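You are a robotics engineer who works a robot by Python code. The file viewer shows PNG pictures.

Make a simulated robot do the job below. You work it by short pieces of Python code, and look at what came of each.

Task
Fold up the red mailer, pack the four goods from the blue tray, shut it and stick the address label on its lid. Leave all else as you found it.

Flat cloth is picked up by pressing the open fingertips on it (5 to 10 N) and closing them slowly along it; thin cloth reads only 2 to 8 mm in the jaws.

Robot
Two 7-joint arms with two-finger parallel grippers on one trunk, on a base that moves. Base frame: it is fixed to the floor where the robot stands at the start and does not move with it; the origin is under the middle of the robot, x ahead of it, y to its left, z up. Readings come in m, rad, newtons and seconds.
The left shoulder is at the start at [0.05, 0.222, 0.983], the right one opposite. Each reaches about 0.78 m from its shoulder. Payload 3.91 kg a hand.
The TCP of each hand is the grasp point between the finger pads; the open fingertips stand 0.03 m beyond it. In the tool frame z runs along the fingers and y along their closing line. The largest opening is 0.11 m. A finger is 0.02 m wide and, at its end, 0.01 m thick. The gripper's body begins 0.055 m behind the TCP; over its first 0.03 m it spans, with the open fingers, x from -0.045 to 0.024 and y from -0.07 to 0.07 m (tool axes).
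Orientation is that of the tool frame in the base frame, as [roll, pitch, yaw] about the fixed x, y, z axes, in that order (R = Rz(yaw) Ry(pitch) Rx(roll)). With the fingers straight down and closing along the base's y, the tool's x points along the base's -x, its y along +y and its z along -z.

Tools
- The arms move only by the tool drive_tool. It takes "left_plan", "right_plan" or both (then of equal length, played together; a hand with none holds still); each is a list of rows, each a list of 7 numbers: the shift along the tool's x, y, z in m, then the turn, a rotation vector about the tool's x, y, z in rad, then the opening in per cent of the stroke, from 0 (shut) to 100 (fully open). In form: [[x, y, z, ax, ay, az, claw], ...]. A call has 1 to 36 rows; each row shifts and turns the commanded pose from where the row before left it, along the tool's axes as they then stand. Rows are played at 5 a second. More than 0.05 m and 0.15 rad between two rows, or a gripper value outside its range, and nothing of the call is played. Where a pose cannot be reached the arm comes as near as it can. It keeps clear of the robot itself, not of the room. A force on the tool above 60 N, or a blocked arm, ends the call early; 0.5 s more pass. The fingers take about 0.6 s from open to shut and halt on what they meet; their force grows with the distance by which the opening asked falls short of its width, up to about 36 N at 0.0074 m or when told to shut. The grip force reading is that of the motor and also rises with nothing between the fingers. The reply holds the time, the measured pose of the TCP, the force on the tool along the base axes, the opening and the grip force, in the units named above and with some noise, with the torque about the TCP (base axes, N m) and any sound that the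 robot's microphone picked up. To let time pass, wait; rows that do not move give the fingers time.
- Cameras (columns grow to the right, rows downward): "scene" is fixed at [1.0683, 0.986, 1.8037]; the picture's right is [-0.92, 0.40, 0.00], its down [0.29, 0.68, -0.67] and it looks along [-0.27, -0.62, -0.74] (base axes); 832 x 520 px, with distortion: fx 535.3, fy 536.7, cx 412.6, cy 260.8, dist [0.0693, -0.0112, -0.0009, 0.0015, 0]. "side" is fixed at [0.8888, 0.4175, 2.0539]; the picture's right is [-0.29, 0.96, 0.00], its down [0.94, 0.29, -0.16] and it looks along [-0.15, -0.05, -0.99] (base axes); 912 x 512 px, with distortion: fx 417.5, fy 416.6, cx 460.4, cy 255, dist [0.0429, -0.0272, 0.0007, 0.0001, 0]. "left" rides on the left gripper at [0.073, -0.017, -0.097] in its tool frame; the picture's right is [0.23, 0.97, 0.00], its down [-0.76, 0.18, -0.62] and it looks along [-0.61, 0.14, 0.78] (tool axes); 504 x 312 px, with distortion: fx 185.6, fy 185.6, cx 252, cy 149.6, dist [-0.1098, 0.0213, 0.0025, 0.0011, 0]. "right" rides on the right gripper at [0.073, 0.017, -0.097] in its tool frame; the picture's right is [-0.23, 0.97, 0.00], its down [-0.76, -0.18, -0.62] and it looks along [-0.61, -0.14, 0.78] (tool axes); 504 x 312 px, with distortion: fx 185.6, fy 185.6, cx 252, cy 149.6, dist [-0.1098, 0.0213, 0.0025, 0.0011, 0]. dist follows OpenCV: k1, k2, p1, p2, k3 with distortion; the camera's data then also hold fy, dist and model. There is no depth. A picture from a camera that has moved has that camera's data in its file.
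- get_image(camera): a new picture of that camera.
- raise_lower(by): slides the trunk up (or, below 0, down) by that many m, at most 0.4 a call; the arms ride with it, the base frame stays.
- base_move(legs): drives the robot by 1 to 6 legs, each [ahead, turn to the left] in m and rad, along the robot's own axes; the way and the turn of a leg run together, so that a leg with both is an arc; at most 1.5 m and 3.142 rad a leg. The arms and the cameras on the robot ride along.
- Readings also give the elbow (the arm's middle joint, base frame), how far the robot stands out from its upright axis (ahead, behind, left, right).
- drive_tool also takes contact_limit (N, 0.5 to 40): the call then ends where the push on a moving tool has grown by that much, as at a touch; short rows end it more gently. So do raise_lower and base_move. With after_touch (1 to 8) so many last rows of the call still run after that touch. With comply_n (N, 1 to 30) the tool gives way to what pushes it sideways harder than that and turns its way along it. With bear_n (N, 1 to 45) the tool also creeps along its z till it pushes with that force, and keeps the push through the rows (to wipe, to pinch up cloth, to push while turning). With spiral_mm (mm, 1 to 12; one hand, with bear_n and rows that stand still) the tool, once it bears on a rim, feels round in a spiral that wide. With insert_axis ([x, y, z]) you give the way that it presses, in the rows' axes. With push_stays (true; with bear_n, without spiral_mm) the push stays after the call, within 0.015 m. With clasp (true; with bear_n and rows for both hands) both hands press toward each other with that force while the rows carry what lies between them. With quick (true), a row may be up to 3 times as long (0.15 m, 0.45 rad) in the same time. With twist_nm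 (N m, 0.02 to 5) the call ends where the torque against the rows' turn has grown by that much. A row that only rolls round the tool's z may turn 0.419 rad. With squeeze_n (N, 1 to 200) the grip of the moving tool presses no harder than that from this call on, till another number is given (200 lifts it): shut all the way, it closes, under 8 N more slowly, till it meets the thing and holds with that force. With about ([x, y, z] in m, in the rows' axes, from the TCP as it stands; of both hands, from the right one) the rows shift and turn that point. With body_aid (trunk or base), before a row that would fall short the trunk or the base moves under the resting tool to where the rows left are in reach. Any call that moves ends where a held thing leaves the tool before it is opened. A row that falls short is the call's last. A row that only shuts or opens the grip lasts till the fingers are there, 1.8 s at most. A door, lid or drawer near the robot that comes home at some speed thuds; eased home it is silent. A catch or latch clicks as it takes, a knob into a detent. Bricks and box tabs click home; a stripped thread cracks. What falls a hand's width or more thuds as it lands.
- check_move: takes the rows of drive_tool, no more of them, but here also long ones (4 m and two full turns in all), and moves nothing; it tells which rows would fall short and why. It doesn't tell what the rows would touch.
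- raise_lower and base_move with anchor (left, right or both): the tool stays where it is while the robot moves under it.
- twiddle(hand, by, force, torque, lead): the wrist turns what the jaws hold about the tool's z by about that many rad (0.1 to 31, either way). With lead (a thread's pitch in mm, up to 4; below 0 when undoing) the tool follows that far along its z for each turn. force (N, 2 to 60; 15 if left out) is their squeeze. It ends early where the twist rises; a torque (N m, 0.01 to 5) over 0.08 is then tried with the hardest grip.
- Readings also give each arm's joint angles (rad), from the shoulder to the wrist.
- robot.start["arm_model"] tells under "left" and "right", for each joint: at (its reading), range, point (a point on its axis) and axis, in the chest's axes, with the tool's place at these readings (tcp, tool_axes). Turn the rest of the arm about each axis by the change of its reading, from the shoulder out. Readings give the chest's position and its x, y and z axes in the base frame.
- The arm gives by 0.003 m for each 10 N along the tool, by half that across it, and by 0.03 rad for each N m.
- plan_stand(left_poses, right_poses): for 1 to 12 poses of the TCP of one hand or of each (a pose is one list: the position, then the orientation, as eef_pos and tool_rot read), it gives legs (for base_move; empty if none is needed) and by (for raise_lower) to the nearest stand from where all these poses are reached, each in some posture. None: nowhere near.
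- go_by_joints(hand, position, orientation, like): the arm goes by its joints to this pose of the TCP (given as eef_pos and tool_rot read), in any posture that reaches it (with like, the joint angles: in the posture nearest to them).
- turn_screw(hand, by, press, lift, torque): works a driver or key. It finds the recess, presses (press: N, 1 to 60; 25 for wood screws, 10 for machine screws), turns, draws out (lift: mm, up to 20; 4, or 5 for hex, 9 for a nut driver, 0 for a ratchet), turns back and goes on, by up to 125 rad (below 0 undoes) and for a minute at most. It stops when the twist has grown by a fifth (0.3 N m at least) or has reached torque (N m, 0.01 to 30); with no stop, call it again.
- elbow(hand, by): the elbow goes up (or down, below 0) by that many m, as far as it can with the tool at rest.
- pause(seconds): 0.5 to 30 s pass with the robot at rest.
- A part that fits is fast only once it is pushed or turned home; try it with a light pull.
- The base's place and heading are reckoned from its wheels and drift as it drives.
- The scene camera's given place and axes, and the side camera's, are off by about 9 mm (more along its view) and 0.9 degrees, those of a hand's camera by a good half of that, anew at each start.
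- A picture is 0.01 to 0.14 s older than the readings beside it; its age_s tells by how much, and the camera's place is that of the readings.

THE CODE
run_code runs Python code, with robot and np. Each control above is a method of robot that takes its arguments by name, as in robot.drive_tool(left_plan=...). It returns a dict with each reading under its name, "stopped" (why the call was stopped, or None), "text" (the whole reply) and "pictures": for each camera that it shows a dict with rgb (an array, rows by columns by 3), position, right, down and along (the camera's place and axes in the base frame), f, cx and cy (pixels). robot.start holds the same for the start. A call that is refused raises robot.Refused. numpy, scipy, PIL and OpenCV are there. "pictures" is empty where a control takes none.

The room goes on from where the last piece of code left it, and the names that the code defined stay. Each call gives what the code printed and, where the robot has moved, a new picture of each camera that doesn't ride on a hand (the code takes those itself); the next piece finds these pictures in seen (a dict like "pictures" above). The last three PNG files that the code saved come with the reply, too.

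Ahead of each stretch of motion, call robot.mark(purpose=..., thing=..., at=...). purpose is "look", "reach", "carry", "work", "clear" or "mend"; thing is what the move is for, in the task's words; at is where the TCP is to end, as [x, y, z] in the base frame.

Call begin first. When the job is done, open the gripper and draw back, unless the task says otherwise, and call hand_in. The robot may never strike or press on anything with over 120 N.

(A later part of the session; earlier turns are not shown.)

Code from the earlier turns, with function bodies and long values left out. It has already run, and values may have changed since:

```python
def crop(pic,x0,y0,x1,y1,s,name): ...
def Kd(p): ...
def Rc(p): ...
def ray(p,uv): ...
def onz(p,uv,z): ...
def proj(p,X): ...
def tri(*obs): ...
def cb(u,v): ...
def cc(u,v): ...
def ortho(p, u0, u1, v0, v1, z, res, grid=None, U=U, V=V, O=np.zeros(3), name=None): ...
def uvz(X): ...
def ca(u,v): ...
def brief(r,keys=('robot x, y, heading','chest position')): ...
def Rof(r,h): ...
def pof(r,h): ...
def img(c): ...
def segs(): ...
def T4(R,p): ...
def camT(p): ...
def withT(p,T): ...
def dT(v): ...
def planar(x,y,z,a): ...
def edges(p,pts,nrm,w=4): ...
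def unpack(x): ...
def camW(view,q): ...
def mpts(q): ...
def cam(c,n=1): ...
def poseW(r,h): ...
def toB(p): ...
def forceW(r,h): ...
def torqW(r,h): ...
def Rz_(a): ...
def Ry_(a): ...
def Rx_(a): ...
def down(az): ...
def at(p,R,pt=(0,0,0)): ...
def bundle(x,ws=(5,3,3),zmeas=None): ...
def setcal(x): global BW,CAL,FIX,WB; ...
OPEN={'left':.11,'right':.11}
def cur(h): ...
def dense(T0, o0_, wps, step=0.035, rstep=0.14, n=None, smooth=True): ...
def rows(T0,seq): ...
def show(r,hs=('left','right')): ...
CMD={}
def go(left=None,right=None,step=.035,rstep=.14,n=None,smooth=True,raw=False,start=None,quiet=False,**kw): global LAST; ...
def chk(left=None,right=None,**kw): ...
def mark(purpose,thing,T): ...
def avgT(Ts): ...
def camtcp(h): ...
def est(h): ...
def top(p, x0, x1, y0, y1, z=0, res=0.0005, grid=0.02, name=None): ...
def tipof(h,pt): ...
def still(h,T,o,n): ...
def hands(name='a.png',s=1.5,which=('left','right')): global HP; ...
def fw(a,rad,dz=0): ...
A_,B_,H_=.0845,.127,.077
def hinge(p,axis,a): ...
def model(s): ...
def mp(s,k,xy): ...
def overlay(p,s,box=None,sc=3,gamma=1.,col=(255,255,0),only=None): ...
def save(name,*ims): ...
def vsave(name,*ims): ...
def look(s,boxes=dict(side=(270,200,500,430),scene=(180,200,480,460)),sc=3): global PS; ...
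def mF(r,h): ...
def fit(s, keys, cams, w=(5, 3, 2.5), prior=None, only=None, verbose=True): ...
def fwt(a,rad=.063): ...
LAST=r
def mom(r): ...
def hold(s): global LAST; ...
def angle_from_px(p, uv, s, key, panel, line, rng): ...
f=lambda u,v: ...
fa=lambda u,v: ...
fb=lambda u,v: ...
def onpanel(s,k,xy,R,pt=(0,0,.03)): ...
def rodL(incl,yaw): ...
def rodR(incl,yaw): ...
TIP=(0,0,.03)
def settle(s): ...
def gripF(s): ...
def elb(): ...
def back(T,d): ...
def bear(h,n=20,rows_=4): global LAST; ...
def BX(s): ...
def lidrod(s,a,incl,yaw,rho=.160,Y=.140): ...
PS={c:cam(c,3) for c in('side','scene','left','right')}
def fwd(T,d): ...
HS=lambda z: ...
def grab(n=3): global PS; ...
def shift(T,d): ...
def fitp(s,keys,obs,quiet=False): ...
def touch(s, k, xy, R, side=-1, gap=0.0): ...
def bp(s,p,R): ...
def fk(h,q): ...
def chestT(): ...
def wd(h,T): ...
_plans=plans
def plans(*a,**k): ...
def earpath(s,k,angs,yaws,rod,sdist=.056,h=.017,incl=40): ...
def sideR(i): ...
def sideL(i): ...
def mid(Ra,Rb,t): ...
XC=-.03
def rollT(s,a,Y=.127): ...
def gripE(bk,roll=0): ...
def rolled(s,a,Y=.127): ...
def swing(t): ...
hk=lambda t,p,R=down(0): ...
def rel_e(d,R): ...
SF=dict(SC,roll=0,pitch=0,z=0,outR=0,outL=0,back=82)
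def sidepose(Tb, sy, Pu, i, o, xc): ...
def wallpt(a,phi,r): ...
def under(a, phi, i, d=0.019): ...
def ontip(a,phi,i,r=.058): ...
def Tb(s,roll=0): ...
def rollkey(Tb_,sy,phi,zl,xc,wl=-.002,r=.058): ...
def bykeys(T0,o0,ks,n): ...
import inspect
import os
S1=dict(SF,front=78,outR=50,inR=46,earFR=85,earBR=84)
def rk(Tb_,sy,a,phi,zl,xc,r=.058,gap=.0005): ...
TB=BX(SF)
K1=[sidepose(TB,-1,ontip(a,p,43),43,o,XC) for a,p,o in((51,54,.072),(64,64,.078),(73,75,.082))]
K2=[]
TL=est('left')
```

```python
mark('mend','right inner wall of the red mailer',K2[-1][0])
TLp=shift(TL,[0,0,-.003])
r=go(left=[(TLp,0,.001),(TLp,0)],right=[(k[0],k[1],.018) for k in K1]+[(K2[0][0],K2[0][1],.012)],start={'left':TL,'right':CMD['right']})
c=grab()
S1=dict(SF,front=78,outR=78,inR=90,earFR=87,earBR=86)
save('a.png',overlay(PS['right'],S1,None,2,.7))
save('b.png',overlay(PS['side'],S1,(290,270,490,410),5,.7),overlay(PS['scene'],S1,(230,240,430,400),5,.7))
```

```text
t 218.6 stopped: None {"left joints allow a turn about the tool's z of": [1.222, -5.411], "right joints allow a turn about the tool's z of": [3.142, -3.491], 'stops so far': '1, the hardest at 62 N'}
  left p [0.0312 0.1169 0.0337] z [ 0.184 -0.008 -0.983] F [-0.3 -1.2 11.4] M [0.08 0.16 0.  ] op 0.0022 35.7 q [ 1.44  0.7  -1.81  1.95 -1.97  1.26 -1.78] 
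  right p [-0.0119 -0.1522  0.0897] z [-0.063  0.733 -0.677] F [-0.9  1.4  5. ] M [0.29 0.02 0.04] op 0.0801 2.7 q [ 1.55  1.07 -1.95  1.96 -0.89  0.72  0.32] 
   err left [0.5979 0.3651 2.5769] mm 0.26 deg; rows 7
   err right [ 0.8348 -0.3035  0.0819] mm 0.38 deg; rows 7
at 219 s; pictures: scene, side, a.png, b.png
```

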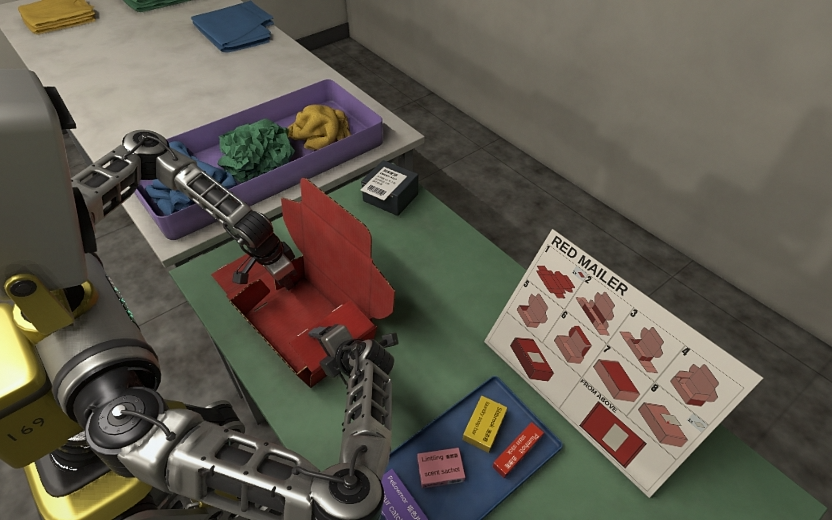

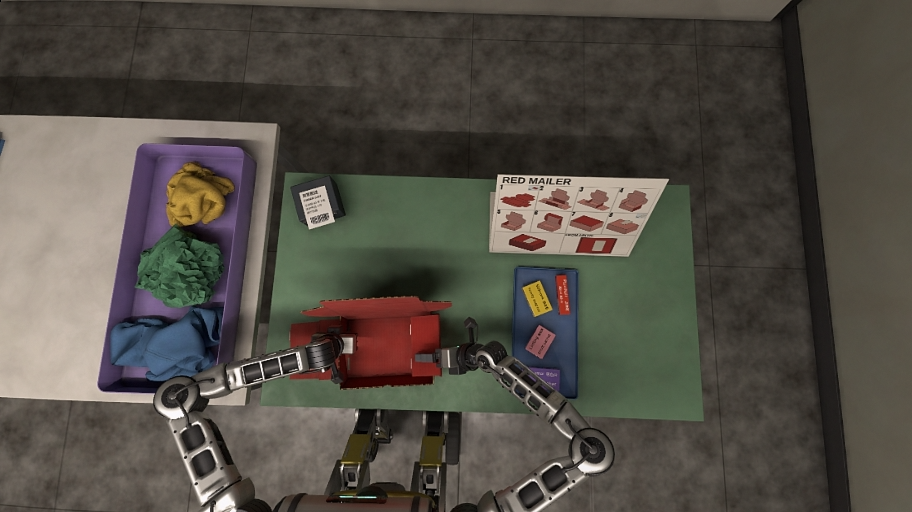

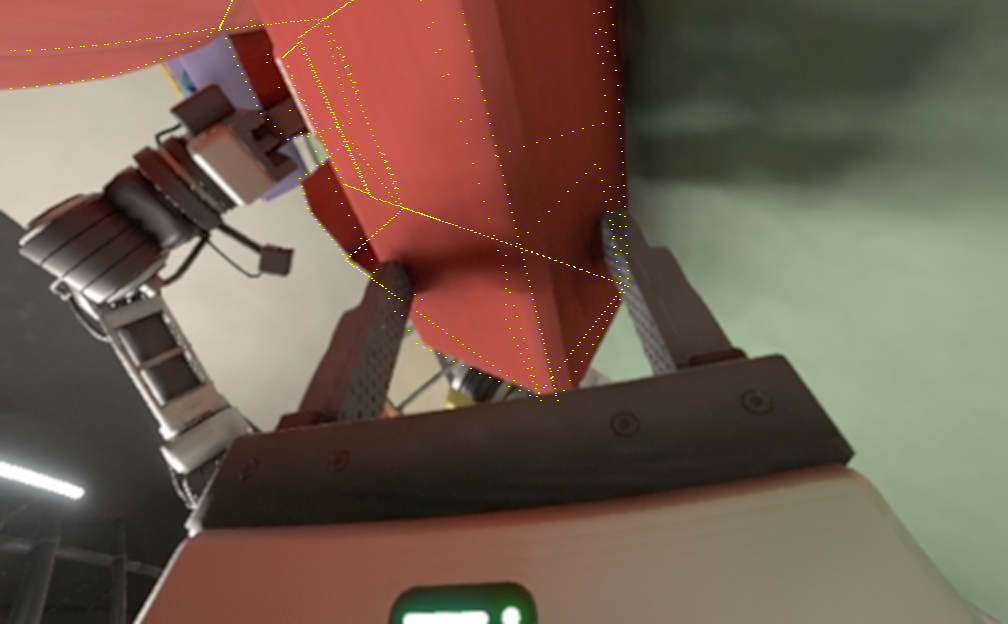

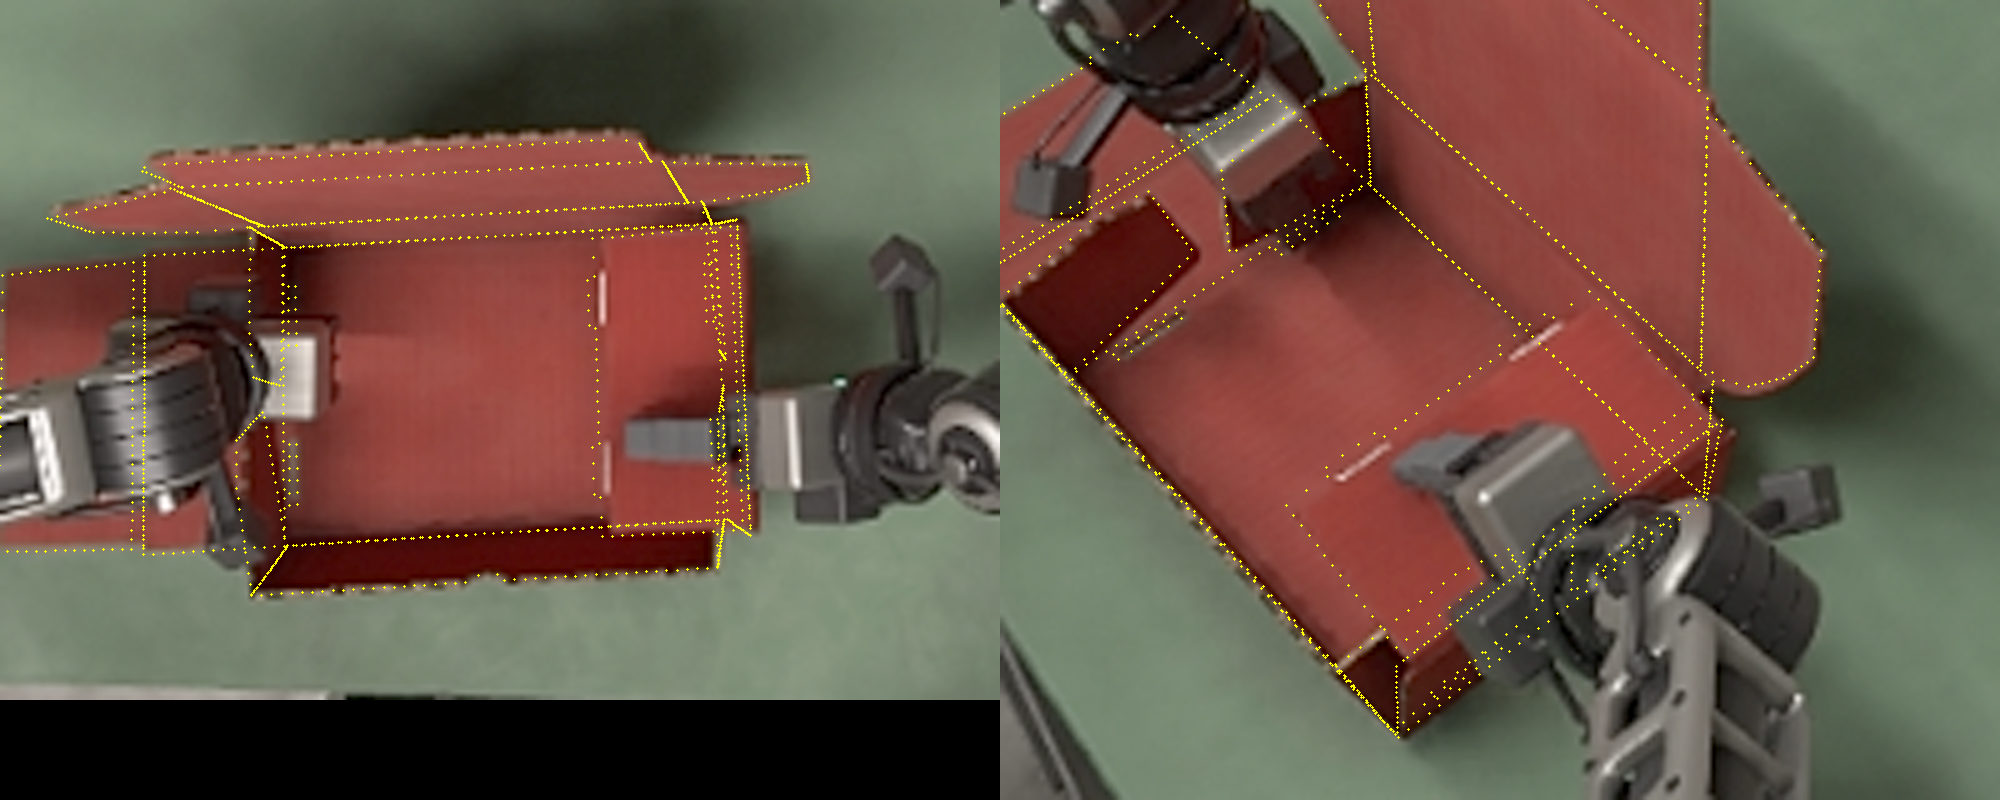

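```python
r=go(right=[(k[0],k[1],.008) for k in K2[1:]],start={'right':CMD['right']},contact_limit=14)
c=grab()
S1=dict(SF,front=80,outR=79,inR=130,earFR=87,earBR=86)
save('a.png',overlay(PS['right'],S1,None,2,.7))
save('b.png',overlay(PS['side'],S1,(290,270,490,410),5,.7),overlay(PS['scene'],S1,(230,240,430,400),5,.7))
```

```text
t 219.6 stopped: stopped in row 2 (right hand): the force on the tool changed by as much as was asked; the commanded pose now lies on the row's line, as far along as the tool got {"right joints allow a turn about the tool's z of": [2.967, -3.491], 'stops so far': '1, the hardest at 62 N', 'stopped in row 2 (right hand)': "the force on the tool changed by as much as was asked; the commanded pose now lies on the row's line, as far along as the tool got"}
  right p [-0.009  -0.1477  0.089 ] z [-0.055  0.69  -0.722] F [ 0.5 -0.5  2.9] M [ 0.06  0.05 -0.04] op 0.0648 2.5 q [ 1.6   1.04 -1.98  1.98 -0.98  0.72  0.44] 
   err right [ 4.4823 -4.5462 17.6782] mm 16.93 deg; rows 3
at 220 s; pictures: scene, side, a.png, b.png
```

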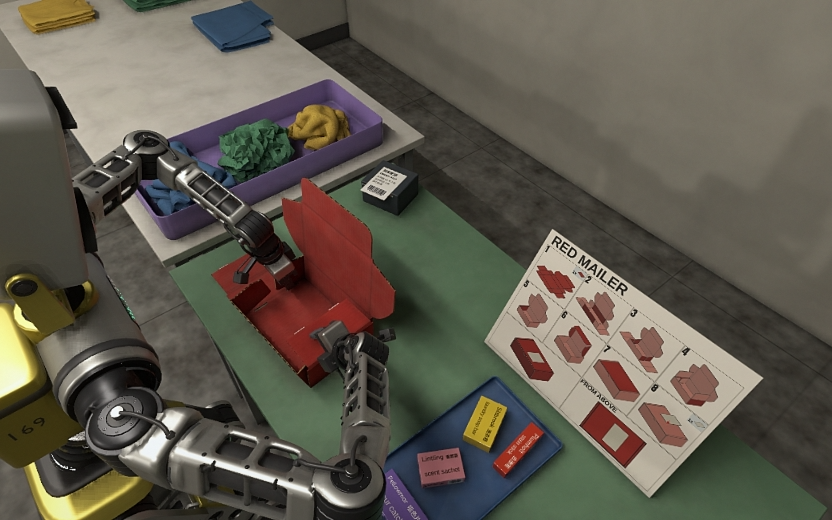

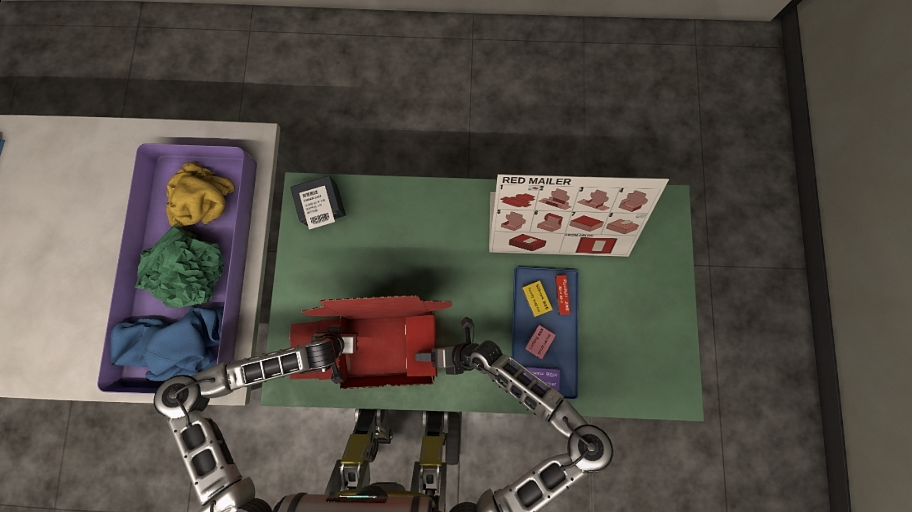

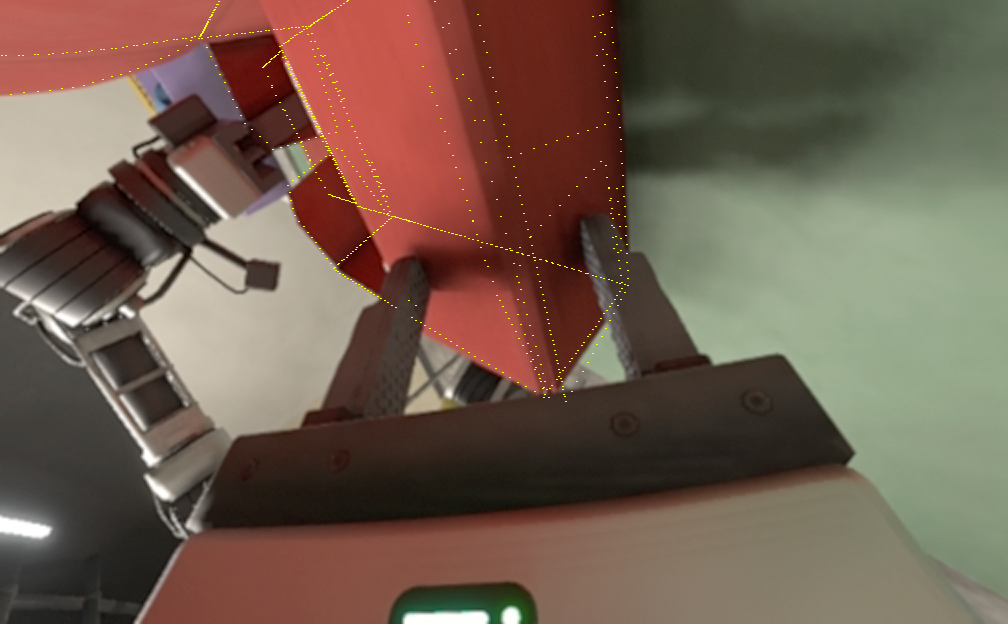

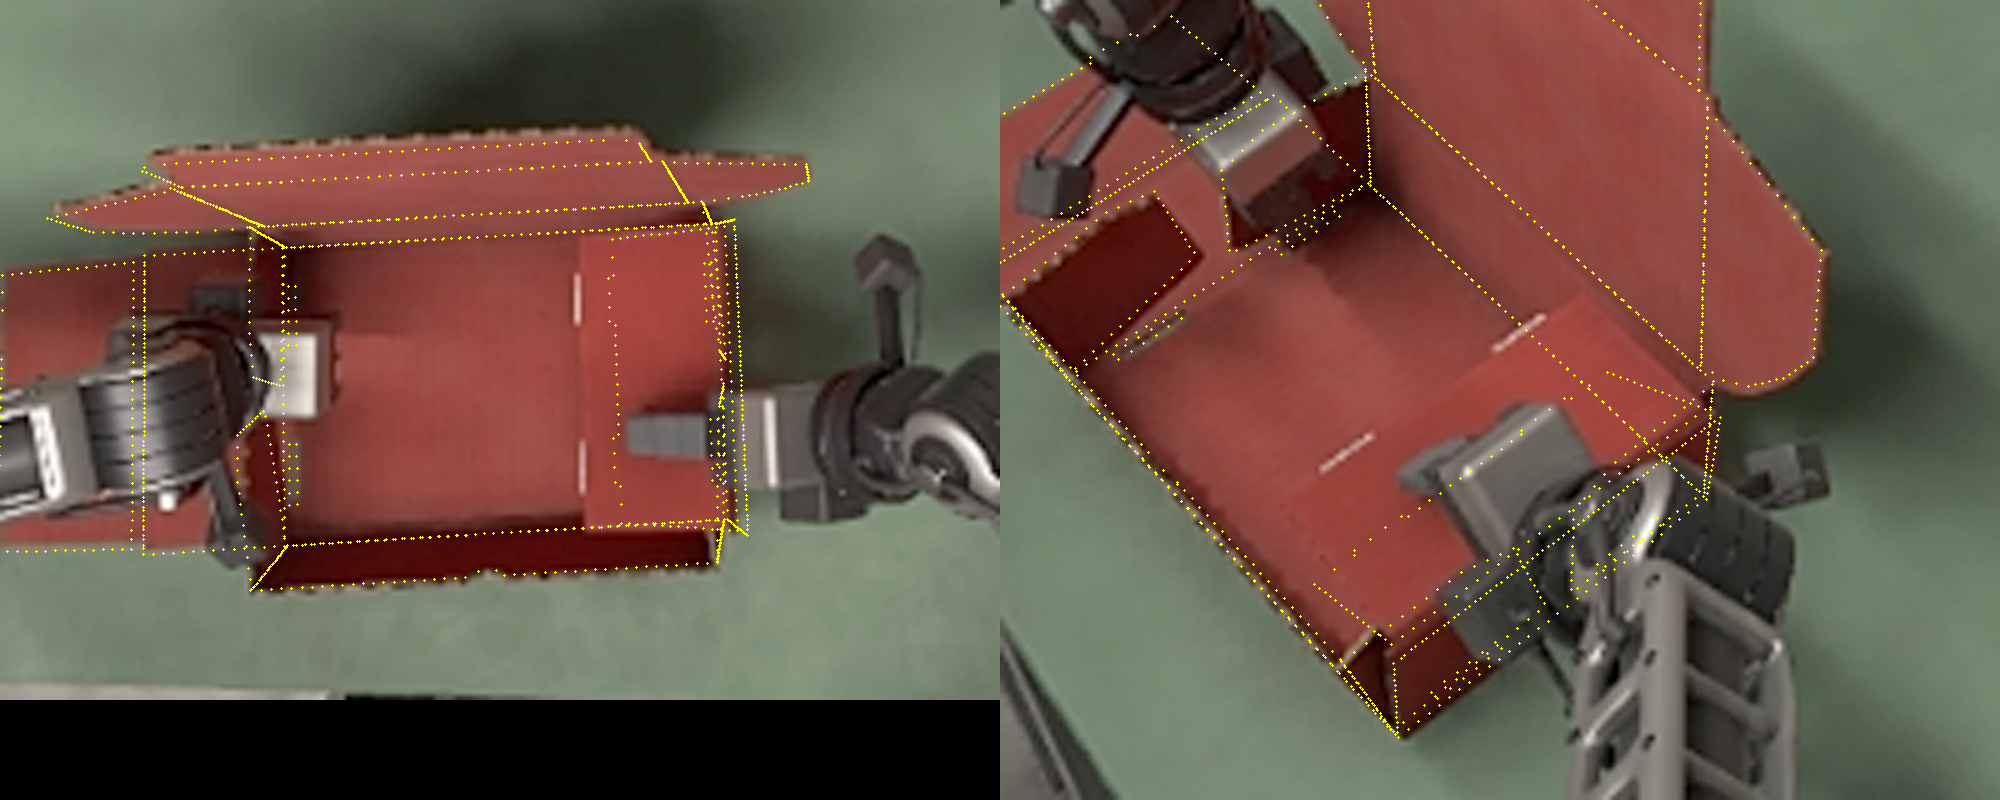

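```python
c=grab(8)
print(LAST['text'])
S1=dict(SF,front=79,outR=87,inR=90,earFR=90,earBR=88)
save('a.png',overlay(PS['side'],None,(400,305,445,390),10,.7),overlay(PS['side'],S1,(400,305,445,390),10,.7),overlay(PS['scene'],None,(280,340,335,395),12,.7))
save('b.png',overlay(PS['scene'],S1,(280,340,335,395),12,.7),overlay(PS['scene'],None,(335,285,390,340),12,.7),overlay(PS['scene'],S1,(335,285,390,340),12,.7))
save('c.png',overlay(PS['right'],S1,None,3,.7))
```

```text
time_s: 219.6
left_eef_pos: [1.0676, 0.0968, 0.835]
left_tool_rot: [-3.134, 0.182, 0.337]
left_wrist_force: [1.1, 1.9, 1.5]
left_ft_torque: [0.08, -0.09, -0.02]
left_opening: 0.0022
left_grasp_force: 36.2
left_joint angles: [1.447, 0.693, -1.808, 1.95, -1.965, 1.264, -1.782]
left_elbow: [1.2744, -0.1099, 1.0981]
right_eef_pos: [1.0219, 0.3592, 0.8895]
right_tool_rot: [-2.377, -0.003, -2.737]
right_wrist_force: [-0.6, 0.3, 2.9]
right_ft_torque: [-0.04, -0.07, -0.04]
right_opening: 0.0648
right_grasp_force: 2.5
right_joint angles: [1.602, 1.04, -1.981, 1.979, -0.983, 0.719, 0.436]
right_elbow: [1.0621, 0.7323, 1.1291]
right joints allow a turn about the tool's z of: [2.967, -3.491]
trunk travel left (down, up): [-0.375, 0.107]
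robot x, y, heading: [1.4209, 0.3595, -2.813]
stands out: [0.483, 0.293, 0.461, 0.539]
chest position: [1.4199, 0.3571, 1.1327]
chest axes: [[-0.948, -0.3184, 0.0003], [0.3184, -0.948, 0.0], [0.0003, 0.0001, 1.0]]
stops so far: 1, the hardest at 62 N
stopped in row 2 (right hand): the force on the tool changed by as much as was asked; the commanded pose now lies on the row's line, as far along as the tool got
at 220 s; pictures: a.png, b.png, c.png
```

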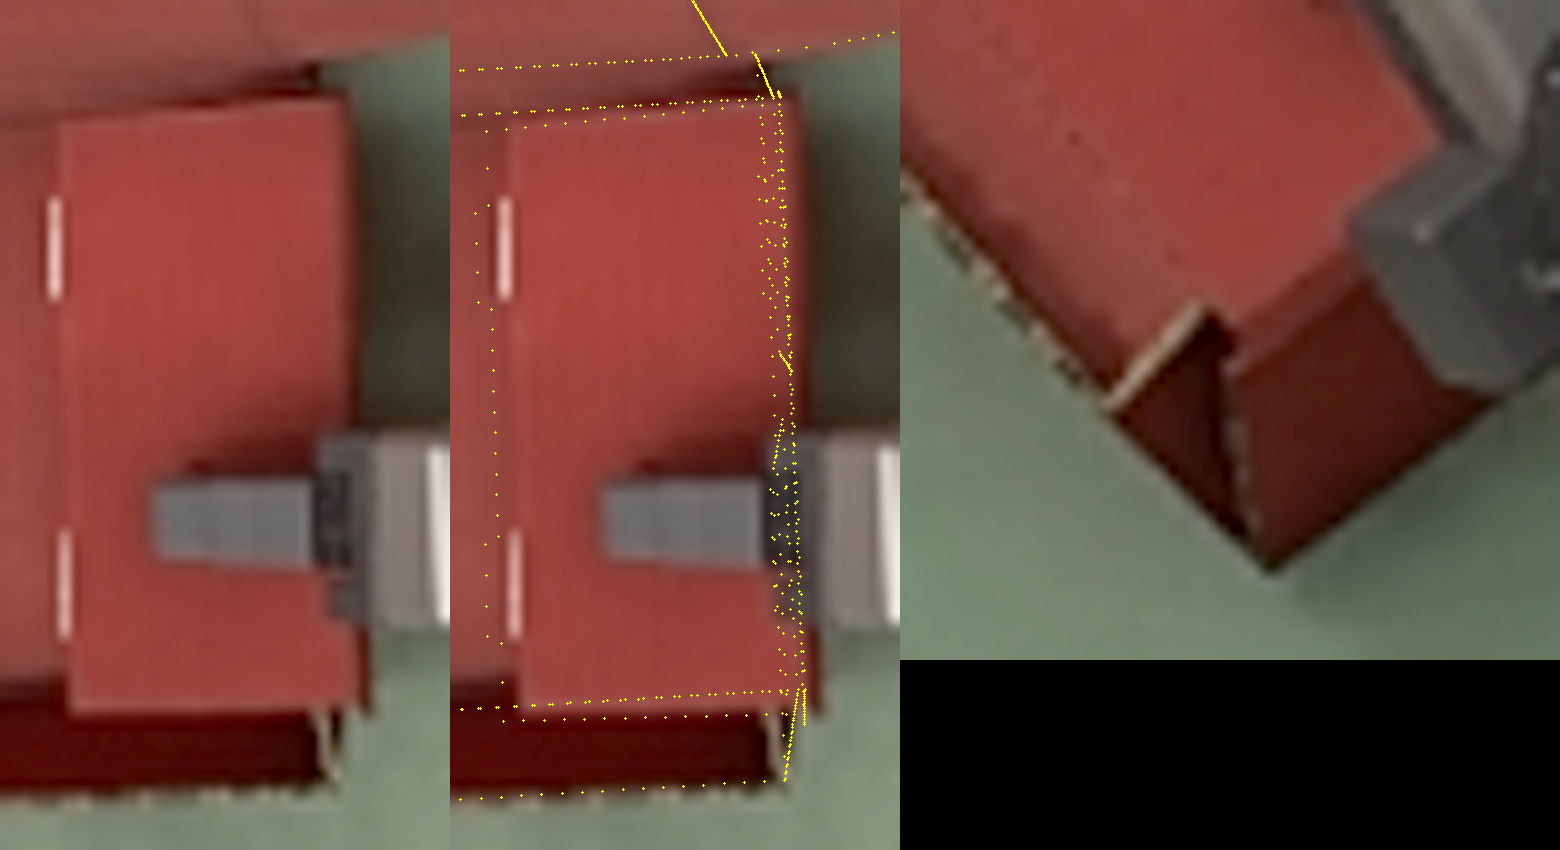

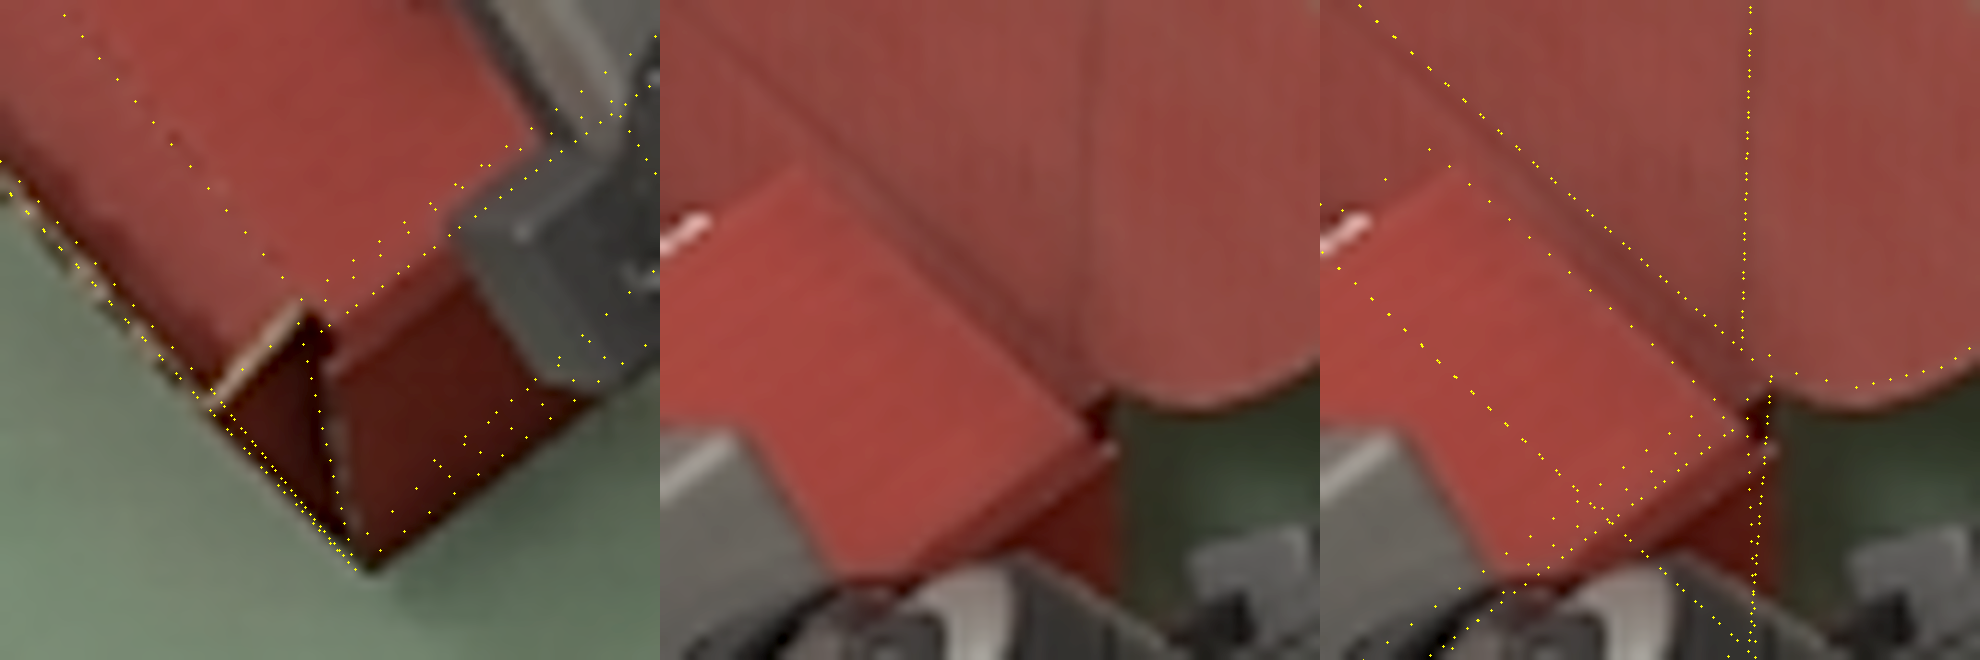

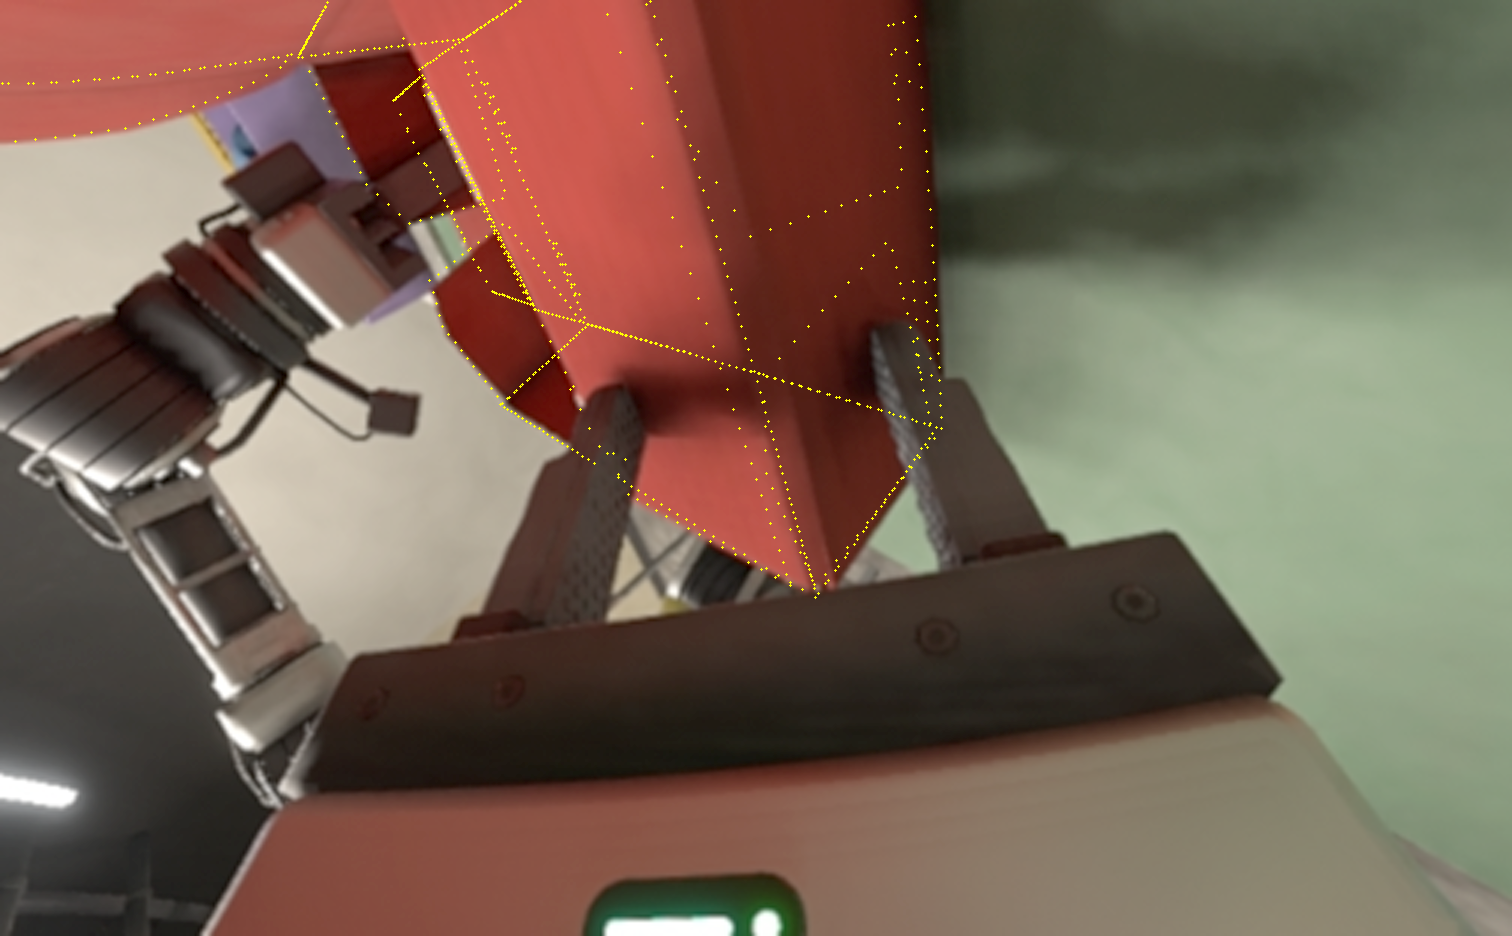

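```python
TL=est('left');TBi=np.linalg.inv(TB)
print('left tip in box',(TBi@TL@np.array([0,0,.03,1]))[:3],(TBi@TL)[:3,:3].round(3))
def earpin(X,Z,L,Y=.125): return TB@at([X,Y,Z],Ry_(-L)@down(180),TIP)
G0=earpin(.013,.035,40,.128)
def aboutfront(T,a): 
    H=np.eye(4);H[:3,:3]=Ry_(a);p=np.array([-A_,0,.0015]);H[:3,3]=p-H[:3,:3]@p;return TB@H@TBi@T
G1=aboutfront(earpin(.013,.035,40,.125),10.5)
print((TBi@G1@np.array([0,0,.03,1]))[:3],wd('left',G0),wd('left',G1))
chk(left=[(TL,.02),(G0,.03),(G1,0)],start={'left':TL})
S1=dict(SF,front=79,back=82,outR=84,inR=92,earFR=108,earBR=88)
save('a.png',overlay(PS['right'],S1,(60,0,220,160),6,.6,only=('earFL','earBL','front','back')),overlay(PS['scene'],S1,(220,250,310,320),10,.7,only=('earFL','earBL','front','back')))
```

```text
left tip in box [0.0421 0.1297 0.0048] [[-0.981  0.075  0.18 ]
 [ 0.072  0.997 -0.021]
 [-0.181 -0.008 -0.983]]
[0.0175 0.125  0.0167] 0.2614589458315223 0.28952424675100713
6 rows: every row is in reach
at 220 s; pictures: scene, side, a.png
```

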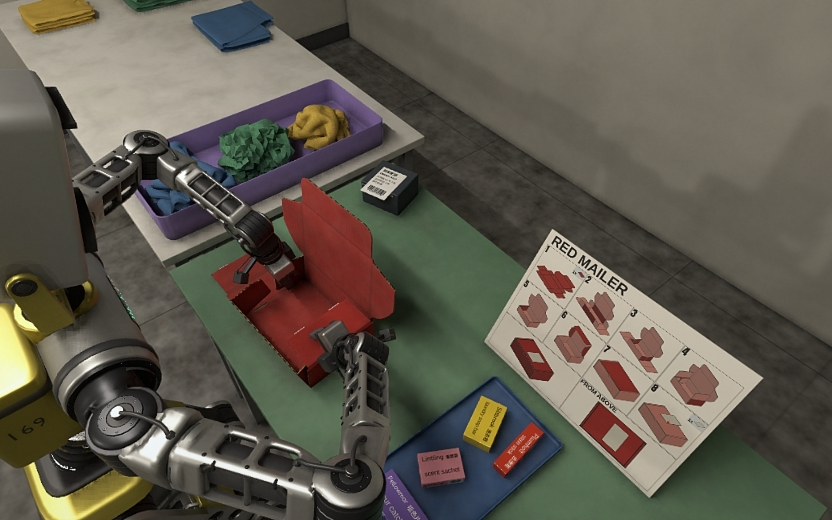

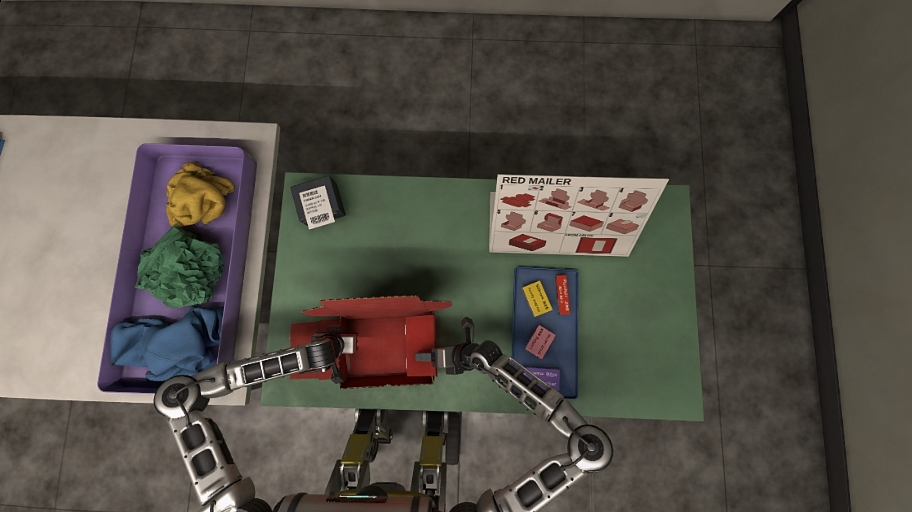

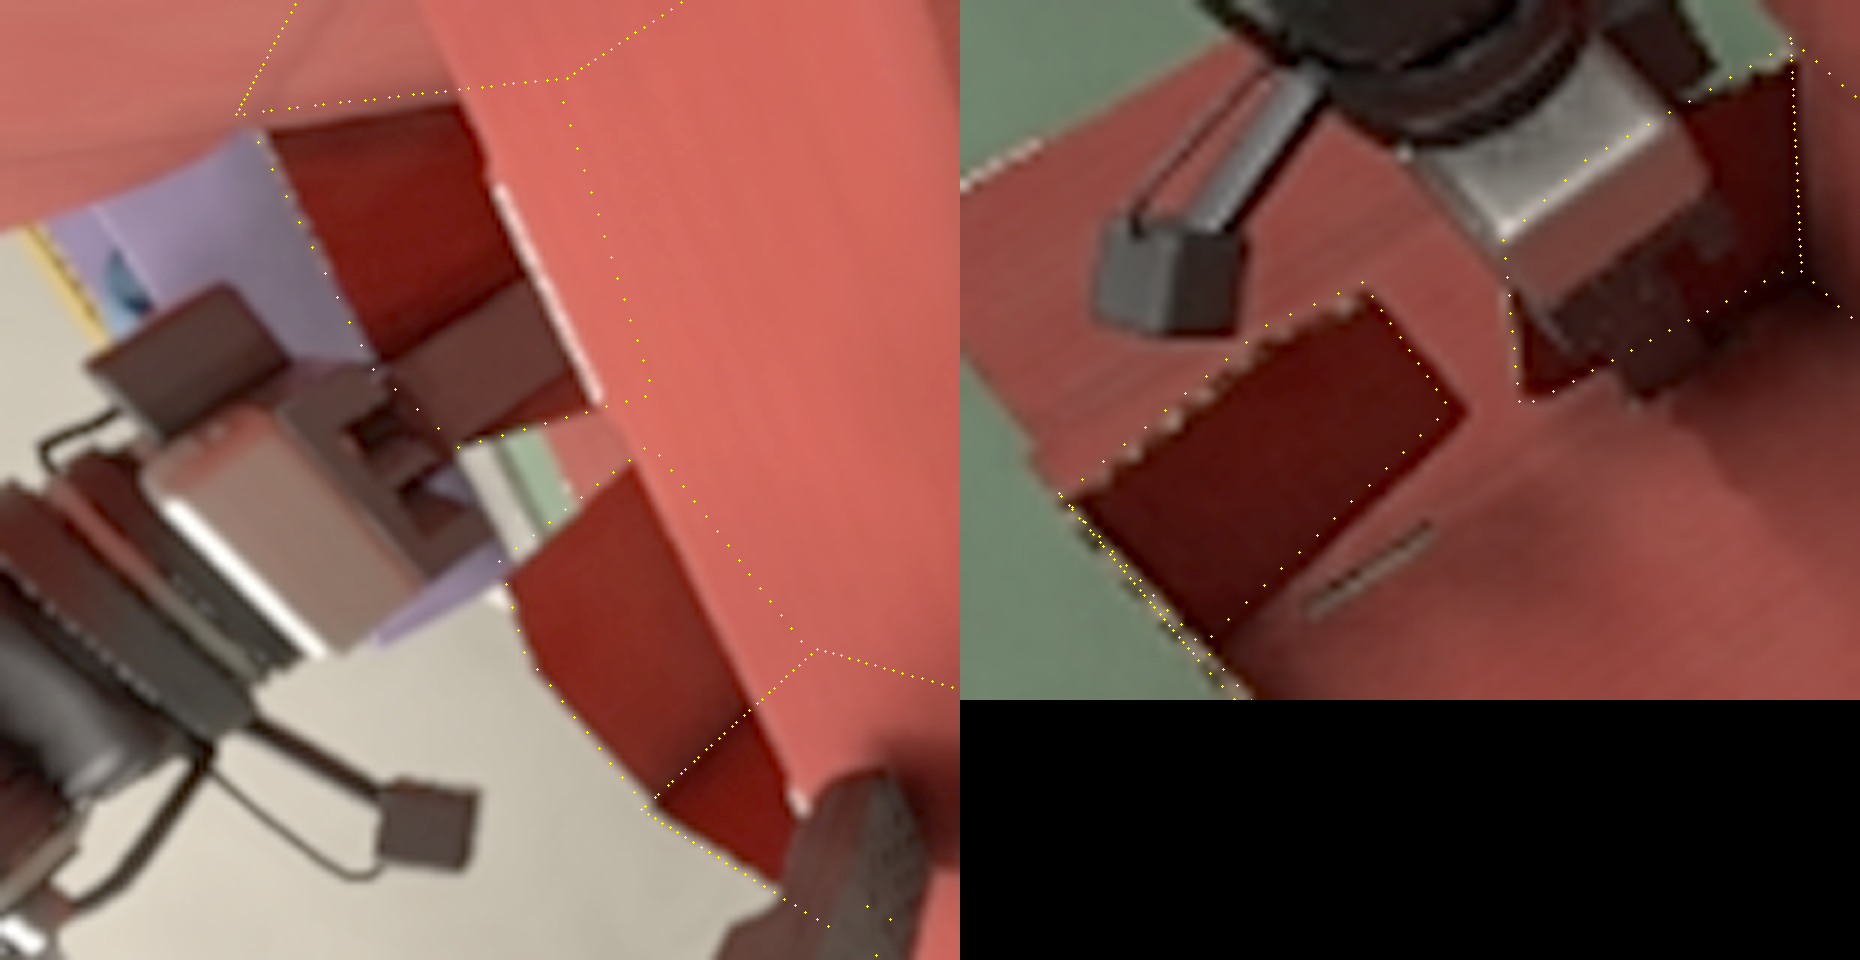

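```python
mark('mend','left ears of the red mailer',G0)
sq=[(TL,.026)]+dense(TL,.026,[(G0,.028)],step=.012,rstep=.1)
r=go(left=sq,raw=True,start={'left':TL})
c=grab(4)
S1=dict(SF,front=79,back=79,outR=84,inR=92,earFR=108,earBR=88,earFL=87,earBL=85)
save('a.png',overlay(PS['right'],S1,(40,0,220,160),5,.6,only=('earFL','earBL','front','back')),overlay(PS['scene'],S1,(220,240,320,330),9,.7,only=('earFL','earBL','front','back')))
save('b.png',overlay(PS['left'],S1,None,2,.7),overlay(PS['side'],S1,(290,270,490,410),5,.7))
```

```text
t 221.9 stopped: None {"left joints allow a turn about the tool's z of": [2.443, -4.538], 'stops so far': '1, the hardest at 62 N'}
  left p [-0.0113  0.1084  0.0574] z [ 0.64   0.055 -0.767] F [-0.1 -0.2 -0.4] M [-0.   -0.03  0.  ] op 0.0273 0.1 q [ 1.36  0.68 -1.94  2.35 -2.71  1.56 -1.22] 
   err left [ 0.4676 -1.3262 -0.6227] mm 0.37 deg; rows 7
at 222 s; pictures: scene, side, a.png
```

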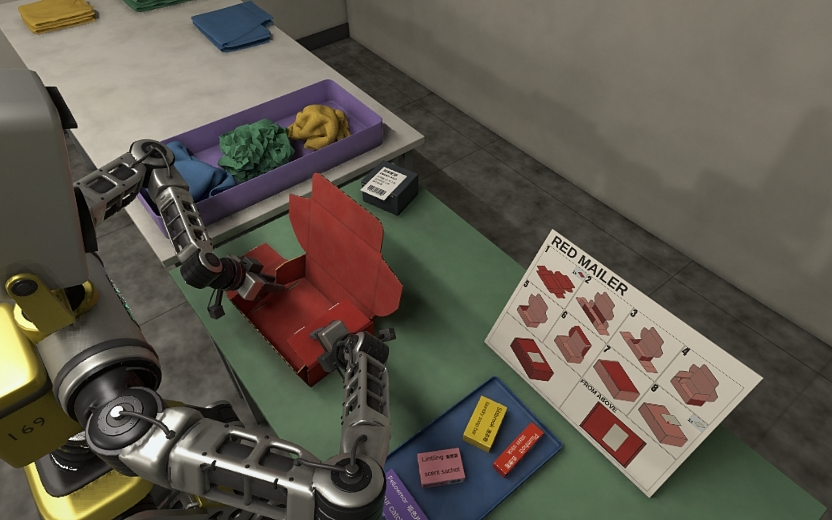

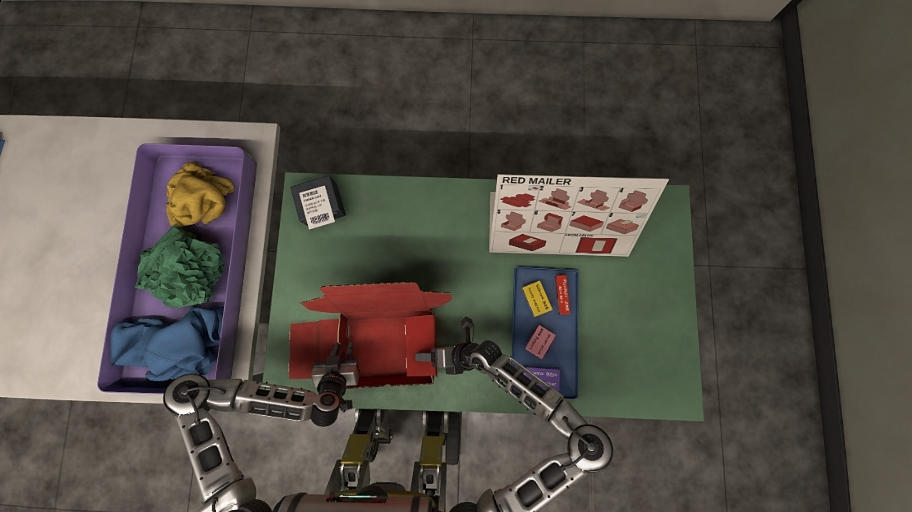

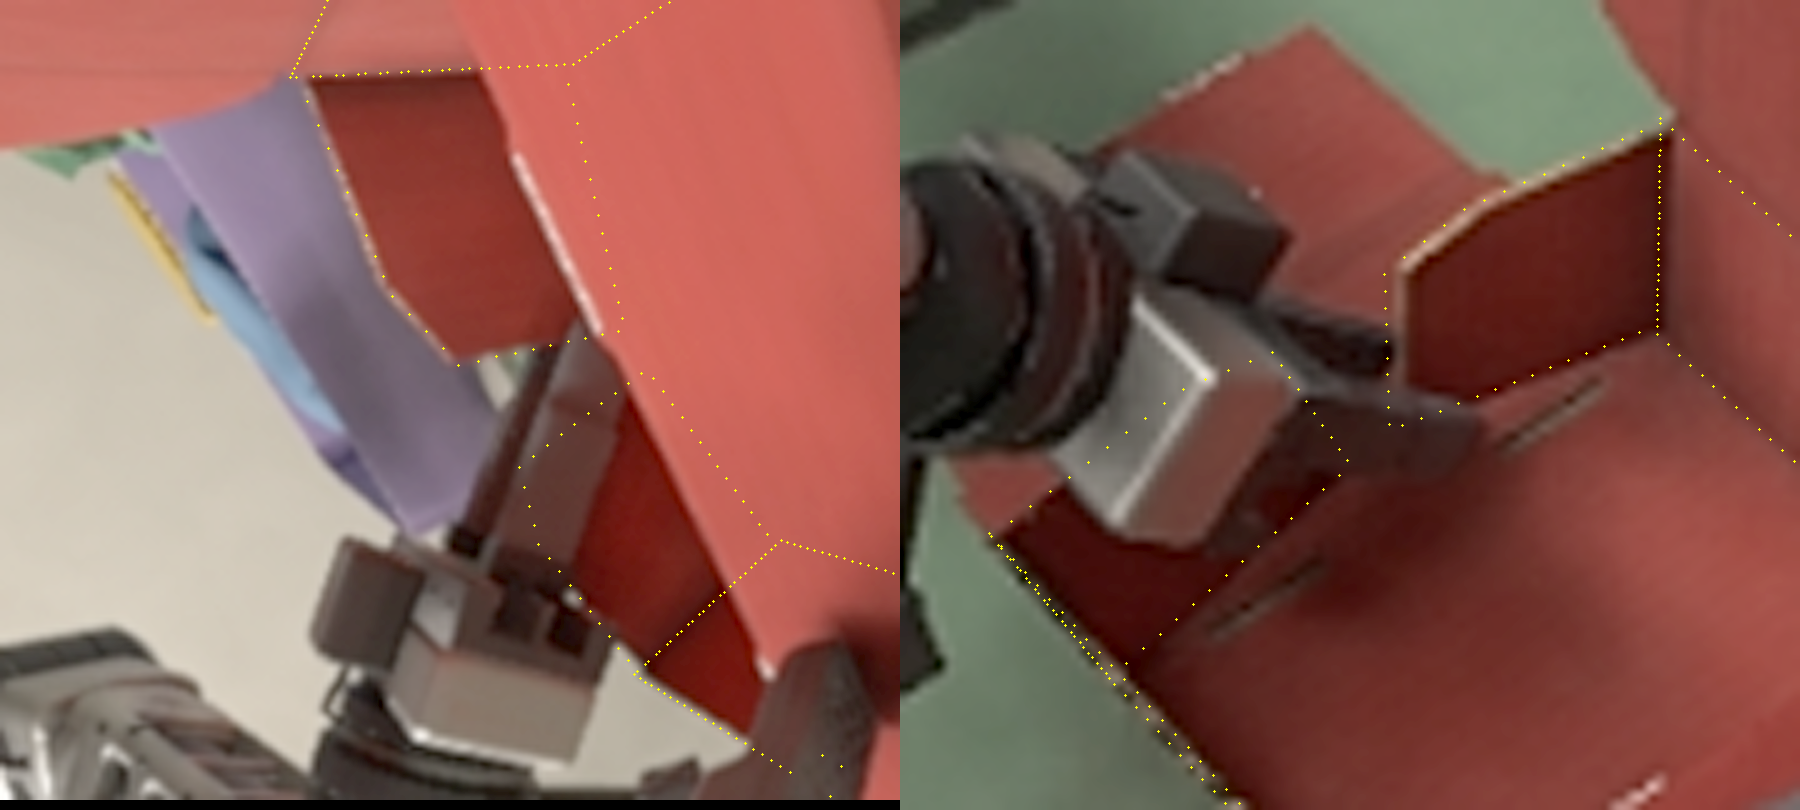

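```python
S2=fit(dict(S1,back=76.5),['x','y','yaw','back','lid','front','wingL','wingR'],[PS['side'],PS['scene']],only=('front','back','lid','tuck','wing','outL','inL'))
TB2=BX(S2);TL=est('left')
Ti=np.linalg.inv(TB2)
print('tip',(Ti@TL@np.array([0,0,.03,1]))[:3])
for k,xy in (('earBL',(.090,.2048)),('earBL',(.143,.2048)),('earFL',(-.090,.2048)),('earFL',(-.143,.2048))): print(k,(Ti@np.r_[mp(S2,k,xy),1])[:3])
save('b.png',overlay(PS['left'],S2,None,2,.7),overlay(PS['side'],S2,(280,270,480,410),5,.7))
```

```text
[117, 113] {'x': (0.0071, 0.0003), 'y': (-0.0166, 0.0003), 'yaw': (4.6049, 0.0752), 'back': (79.4857, 0.5361), 'lid': (-1.847, 0.6803), 'front': (77.0631, 0.2929), 'wingL': (3.9523, 0.6735), 'wingR': (-1.6031, 0.6435)}
tip [0.0111 0.1265 0.0343]
earBL [0.0073 0.132  0.0214]
earBL [0.017  0.132  0.0735]
earFL [-0.0081  0.1292  0.0247]
earFL [-0.0199  0.1292  0.0764]
at 222 s; pictures: none, as the robot has not moved
```

```python
TB=TB2;TBi=np.linalg.inv(TB)
Ga=shift(CMD['left'],TB[:3,:3]@np.array([.001,-.0005,0]))
G1=aboutfront(Ga,11)
mark('work','front and back walls of the red mailer',G1)
sq=[(Ga,0)]+[(aboutfront(Ga,a),0) for a in (2,5,8,10,11)]
r=go(left=sq,raw=True,start={'left':CMD['left']},squeeze_n=15)
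print('right F',forceW(r,'right'))
c=grab(4)
S3=fit(dict(S2,back=89,front=88,earBL=90,earFL=90,lid=0),['x','y','yaw','back','lid','front','wingL','wingR'],[PS['side'],PS['scene']],w=(7,5,3,2.5),only=('front','back','lid','tuck','wing','outL','inL'))
S3.update(earFR=90)
save('a.png',overlay(PS['right'],S3,None,2,.7),overlay(PS['left'],S3,None,2,.7))
save('b.png',overlay(PS['side'],S3,(290,270,490,410),5,.7),overlay(PS['scene'],S3,(230,240,430,400),5,.7))
```

```text
t 223.5 stopped: None {"left joints allow a turn about the tool's z of": [2.094, -5.061], 'stops so far': '1, the hardest at 62 N'}
  left p [-0.0013  0.1088  0.043 ] z [ 0.49   0.04  -0.871] F [-3.7  1.1  5.6] M [-0.1  -0.28 -0.12] op 0.0026 20.2 q [ 1.39  0.7  -1.88  2.24 -2.47  1.42 -1.35] 
   err left [ 0.1205 -1.3202  0.6803] mm 0.51 deg; rows 6
right F [0.8224 0.2523 0.5   ]
[73, 118] {'x': (0.0073, 0.0002), 'y': (-0.0171, 0.0004), 'yaw': (4.4541, 0.0614), 'back': (87.2014, 0.5019), 'lid': (8.5653, 0.89), 'front': (85.1641, 0.4208), 'wingL': (2.3192, 0.5978), 'wingR': (-17.4571, 3.1077)}
at 223 s; pictures: scene, side, b.png
```

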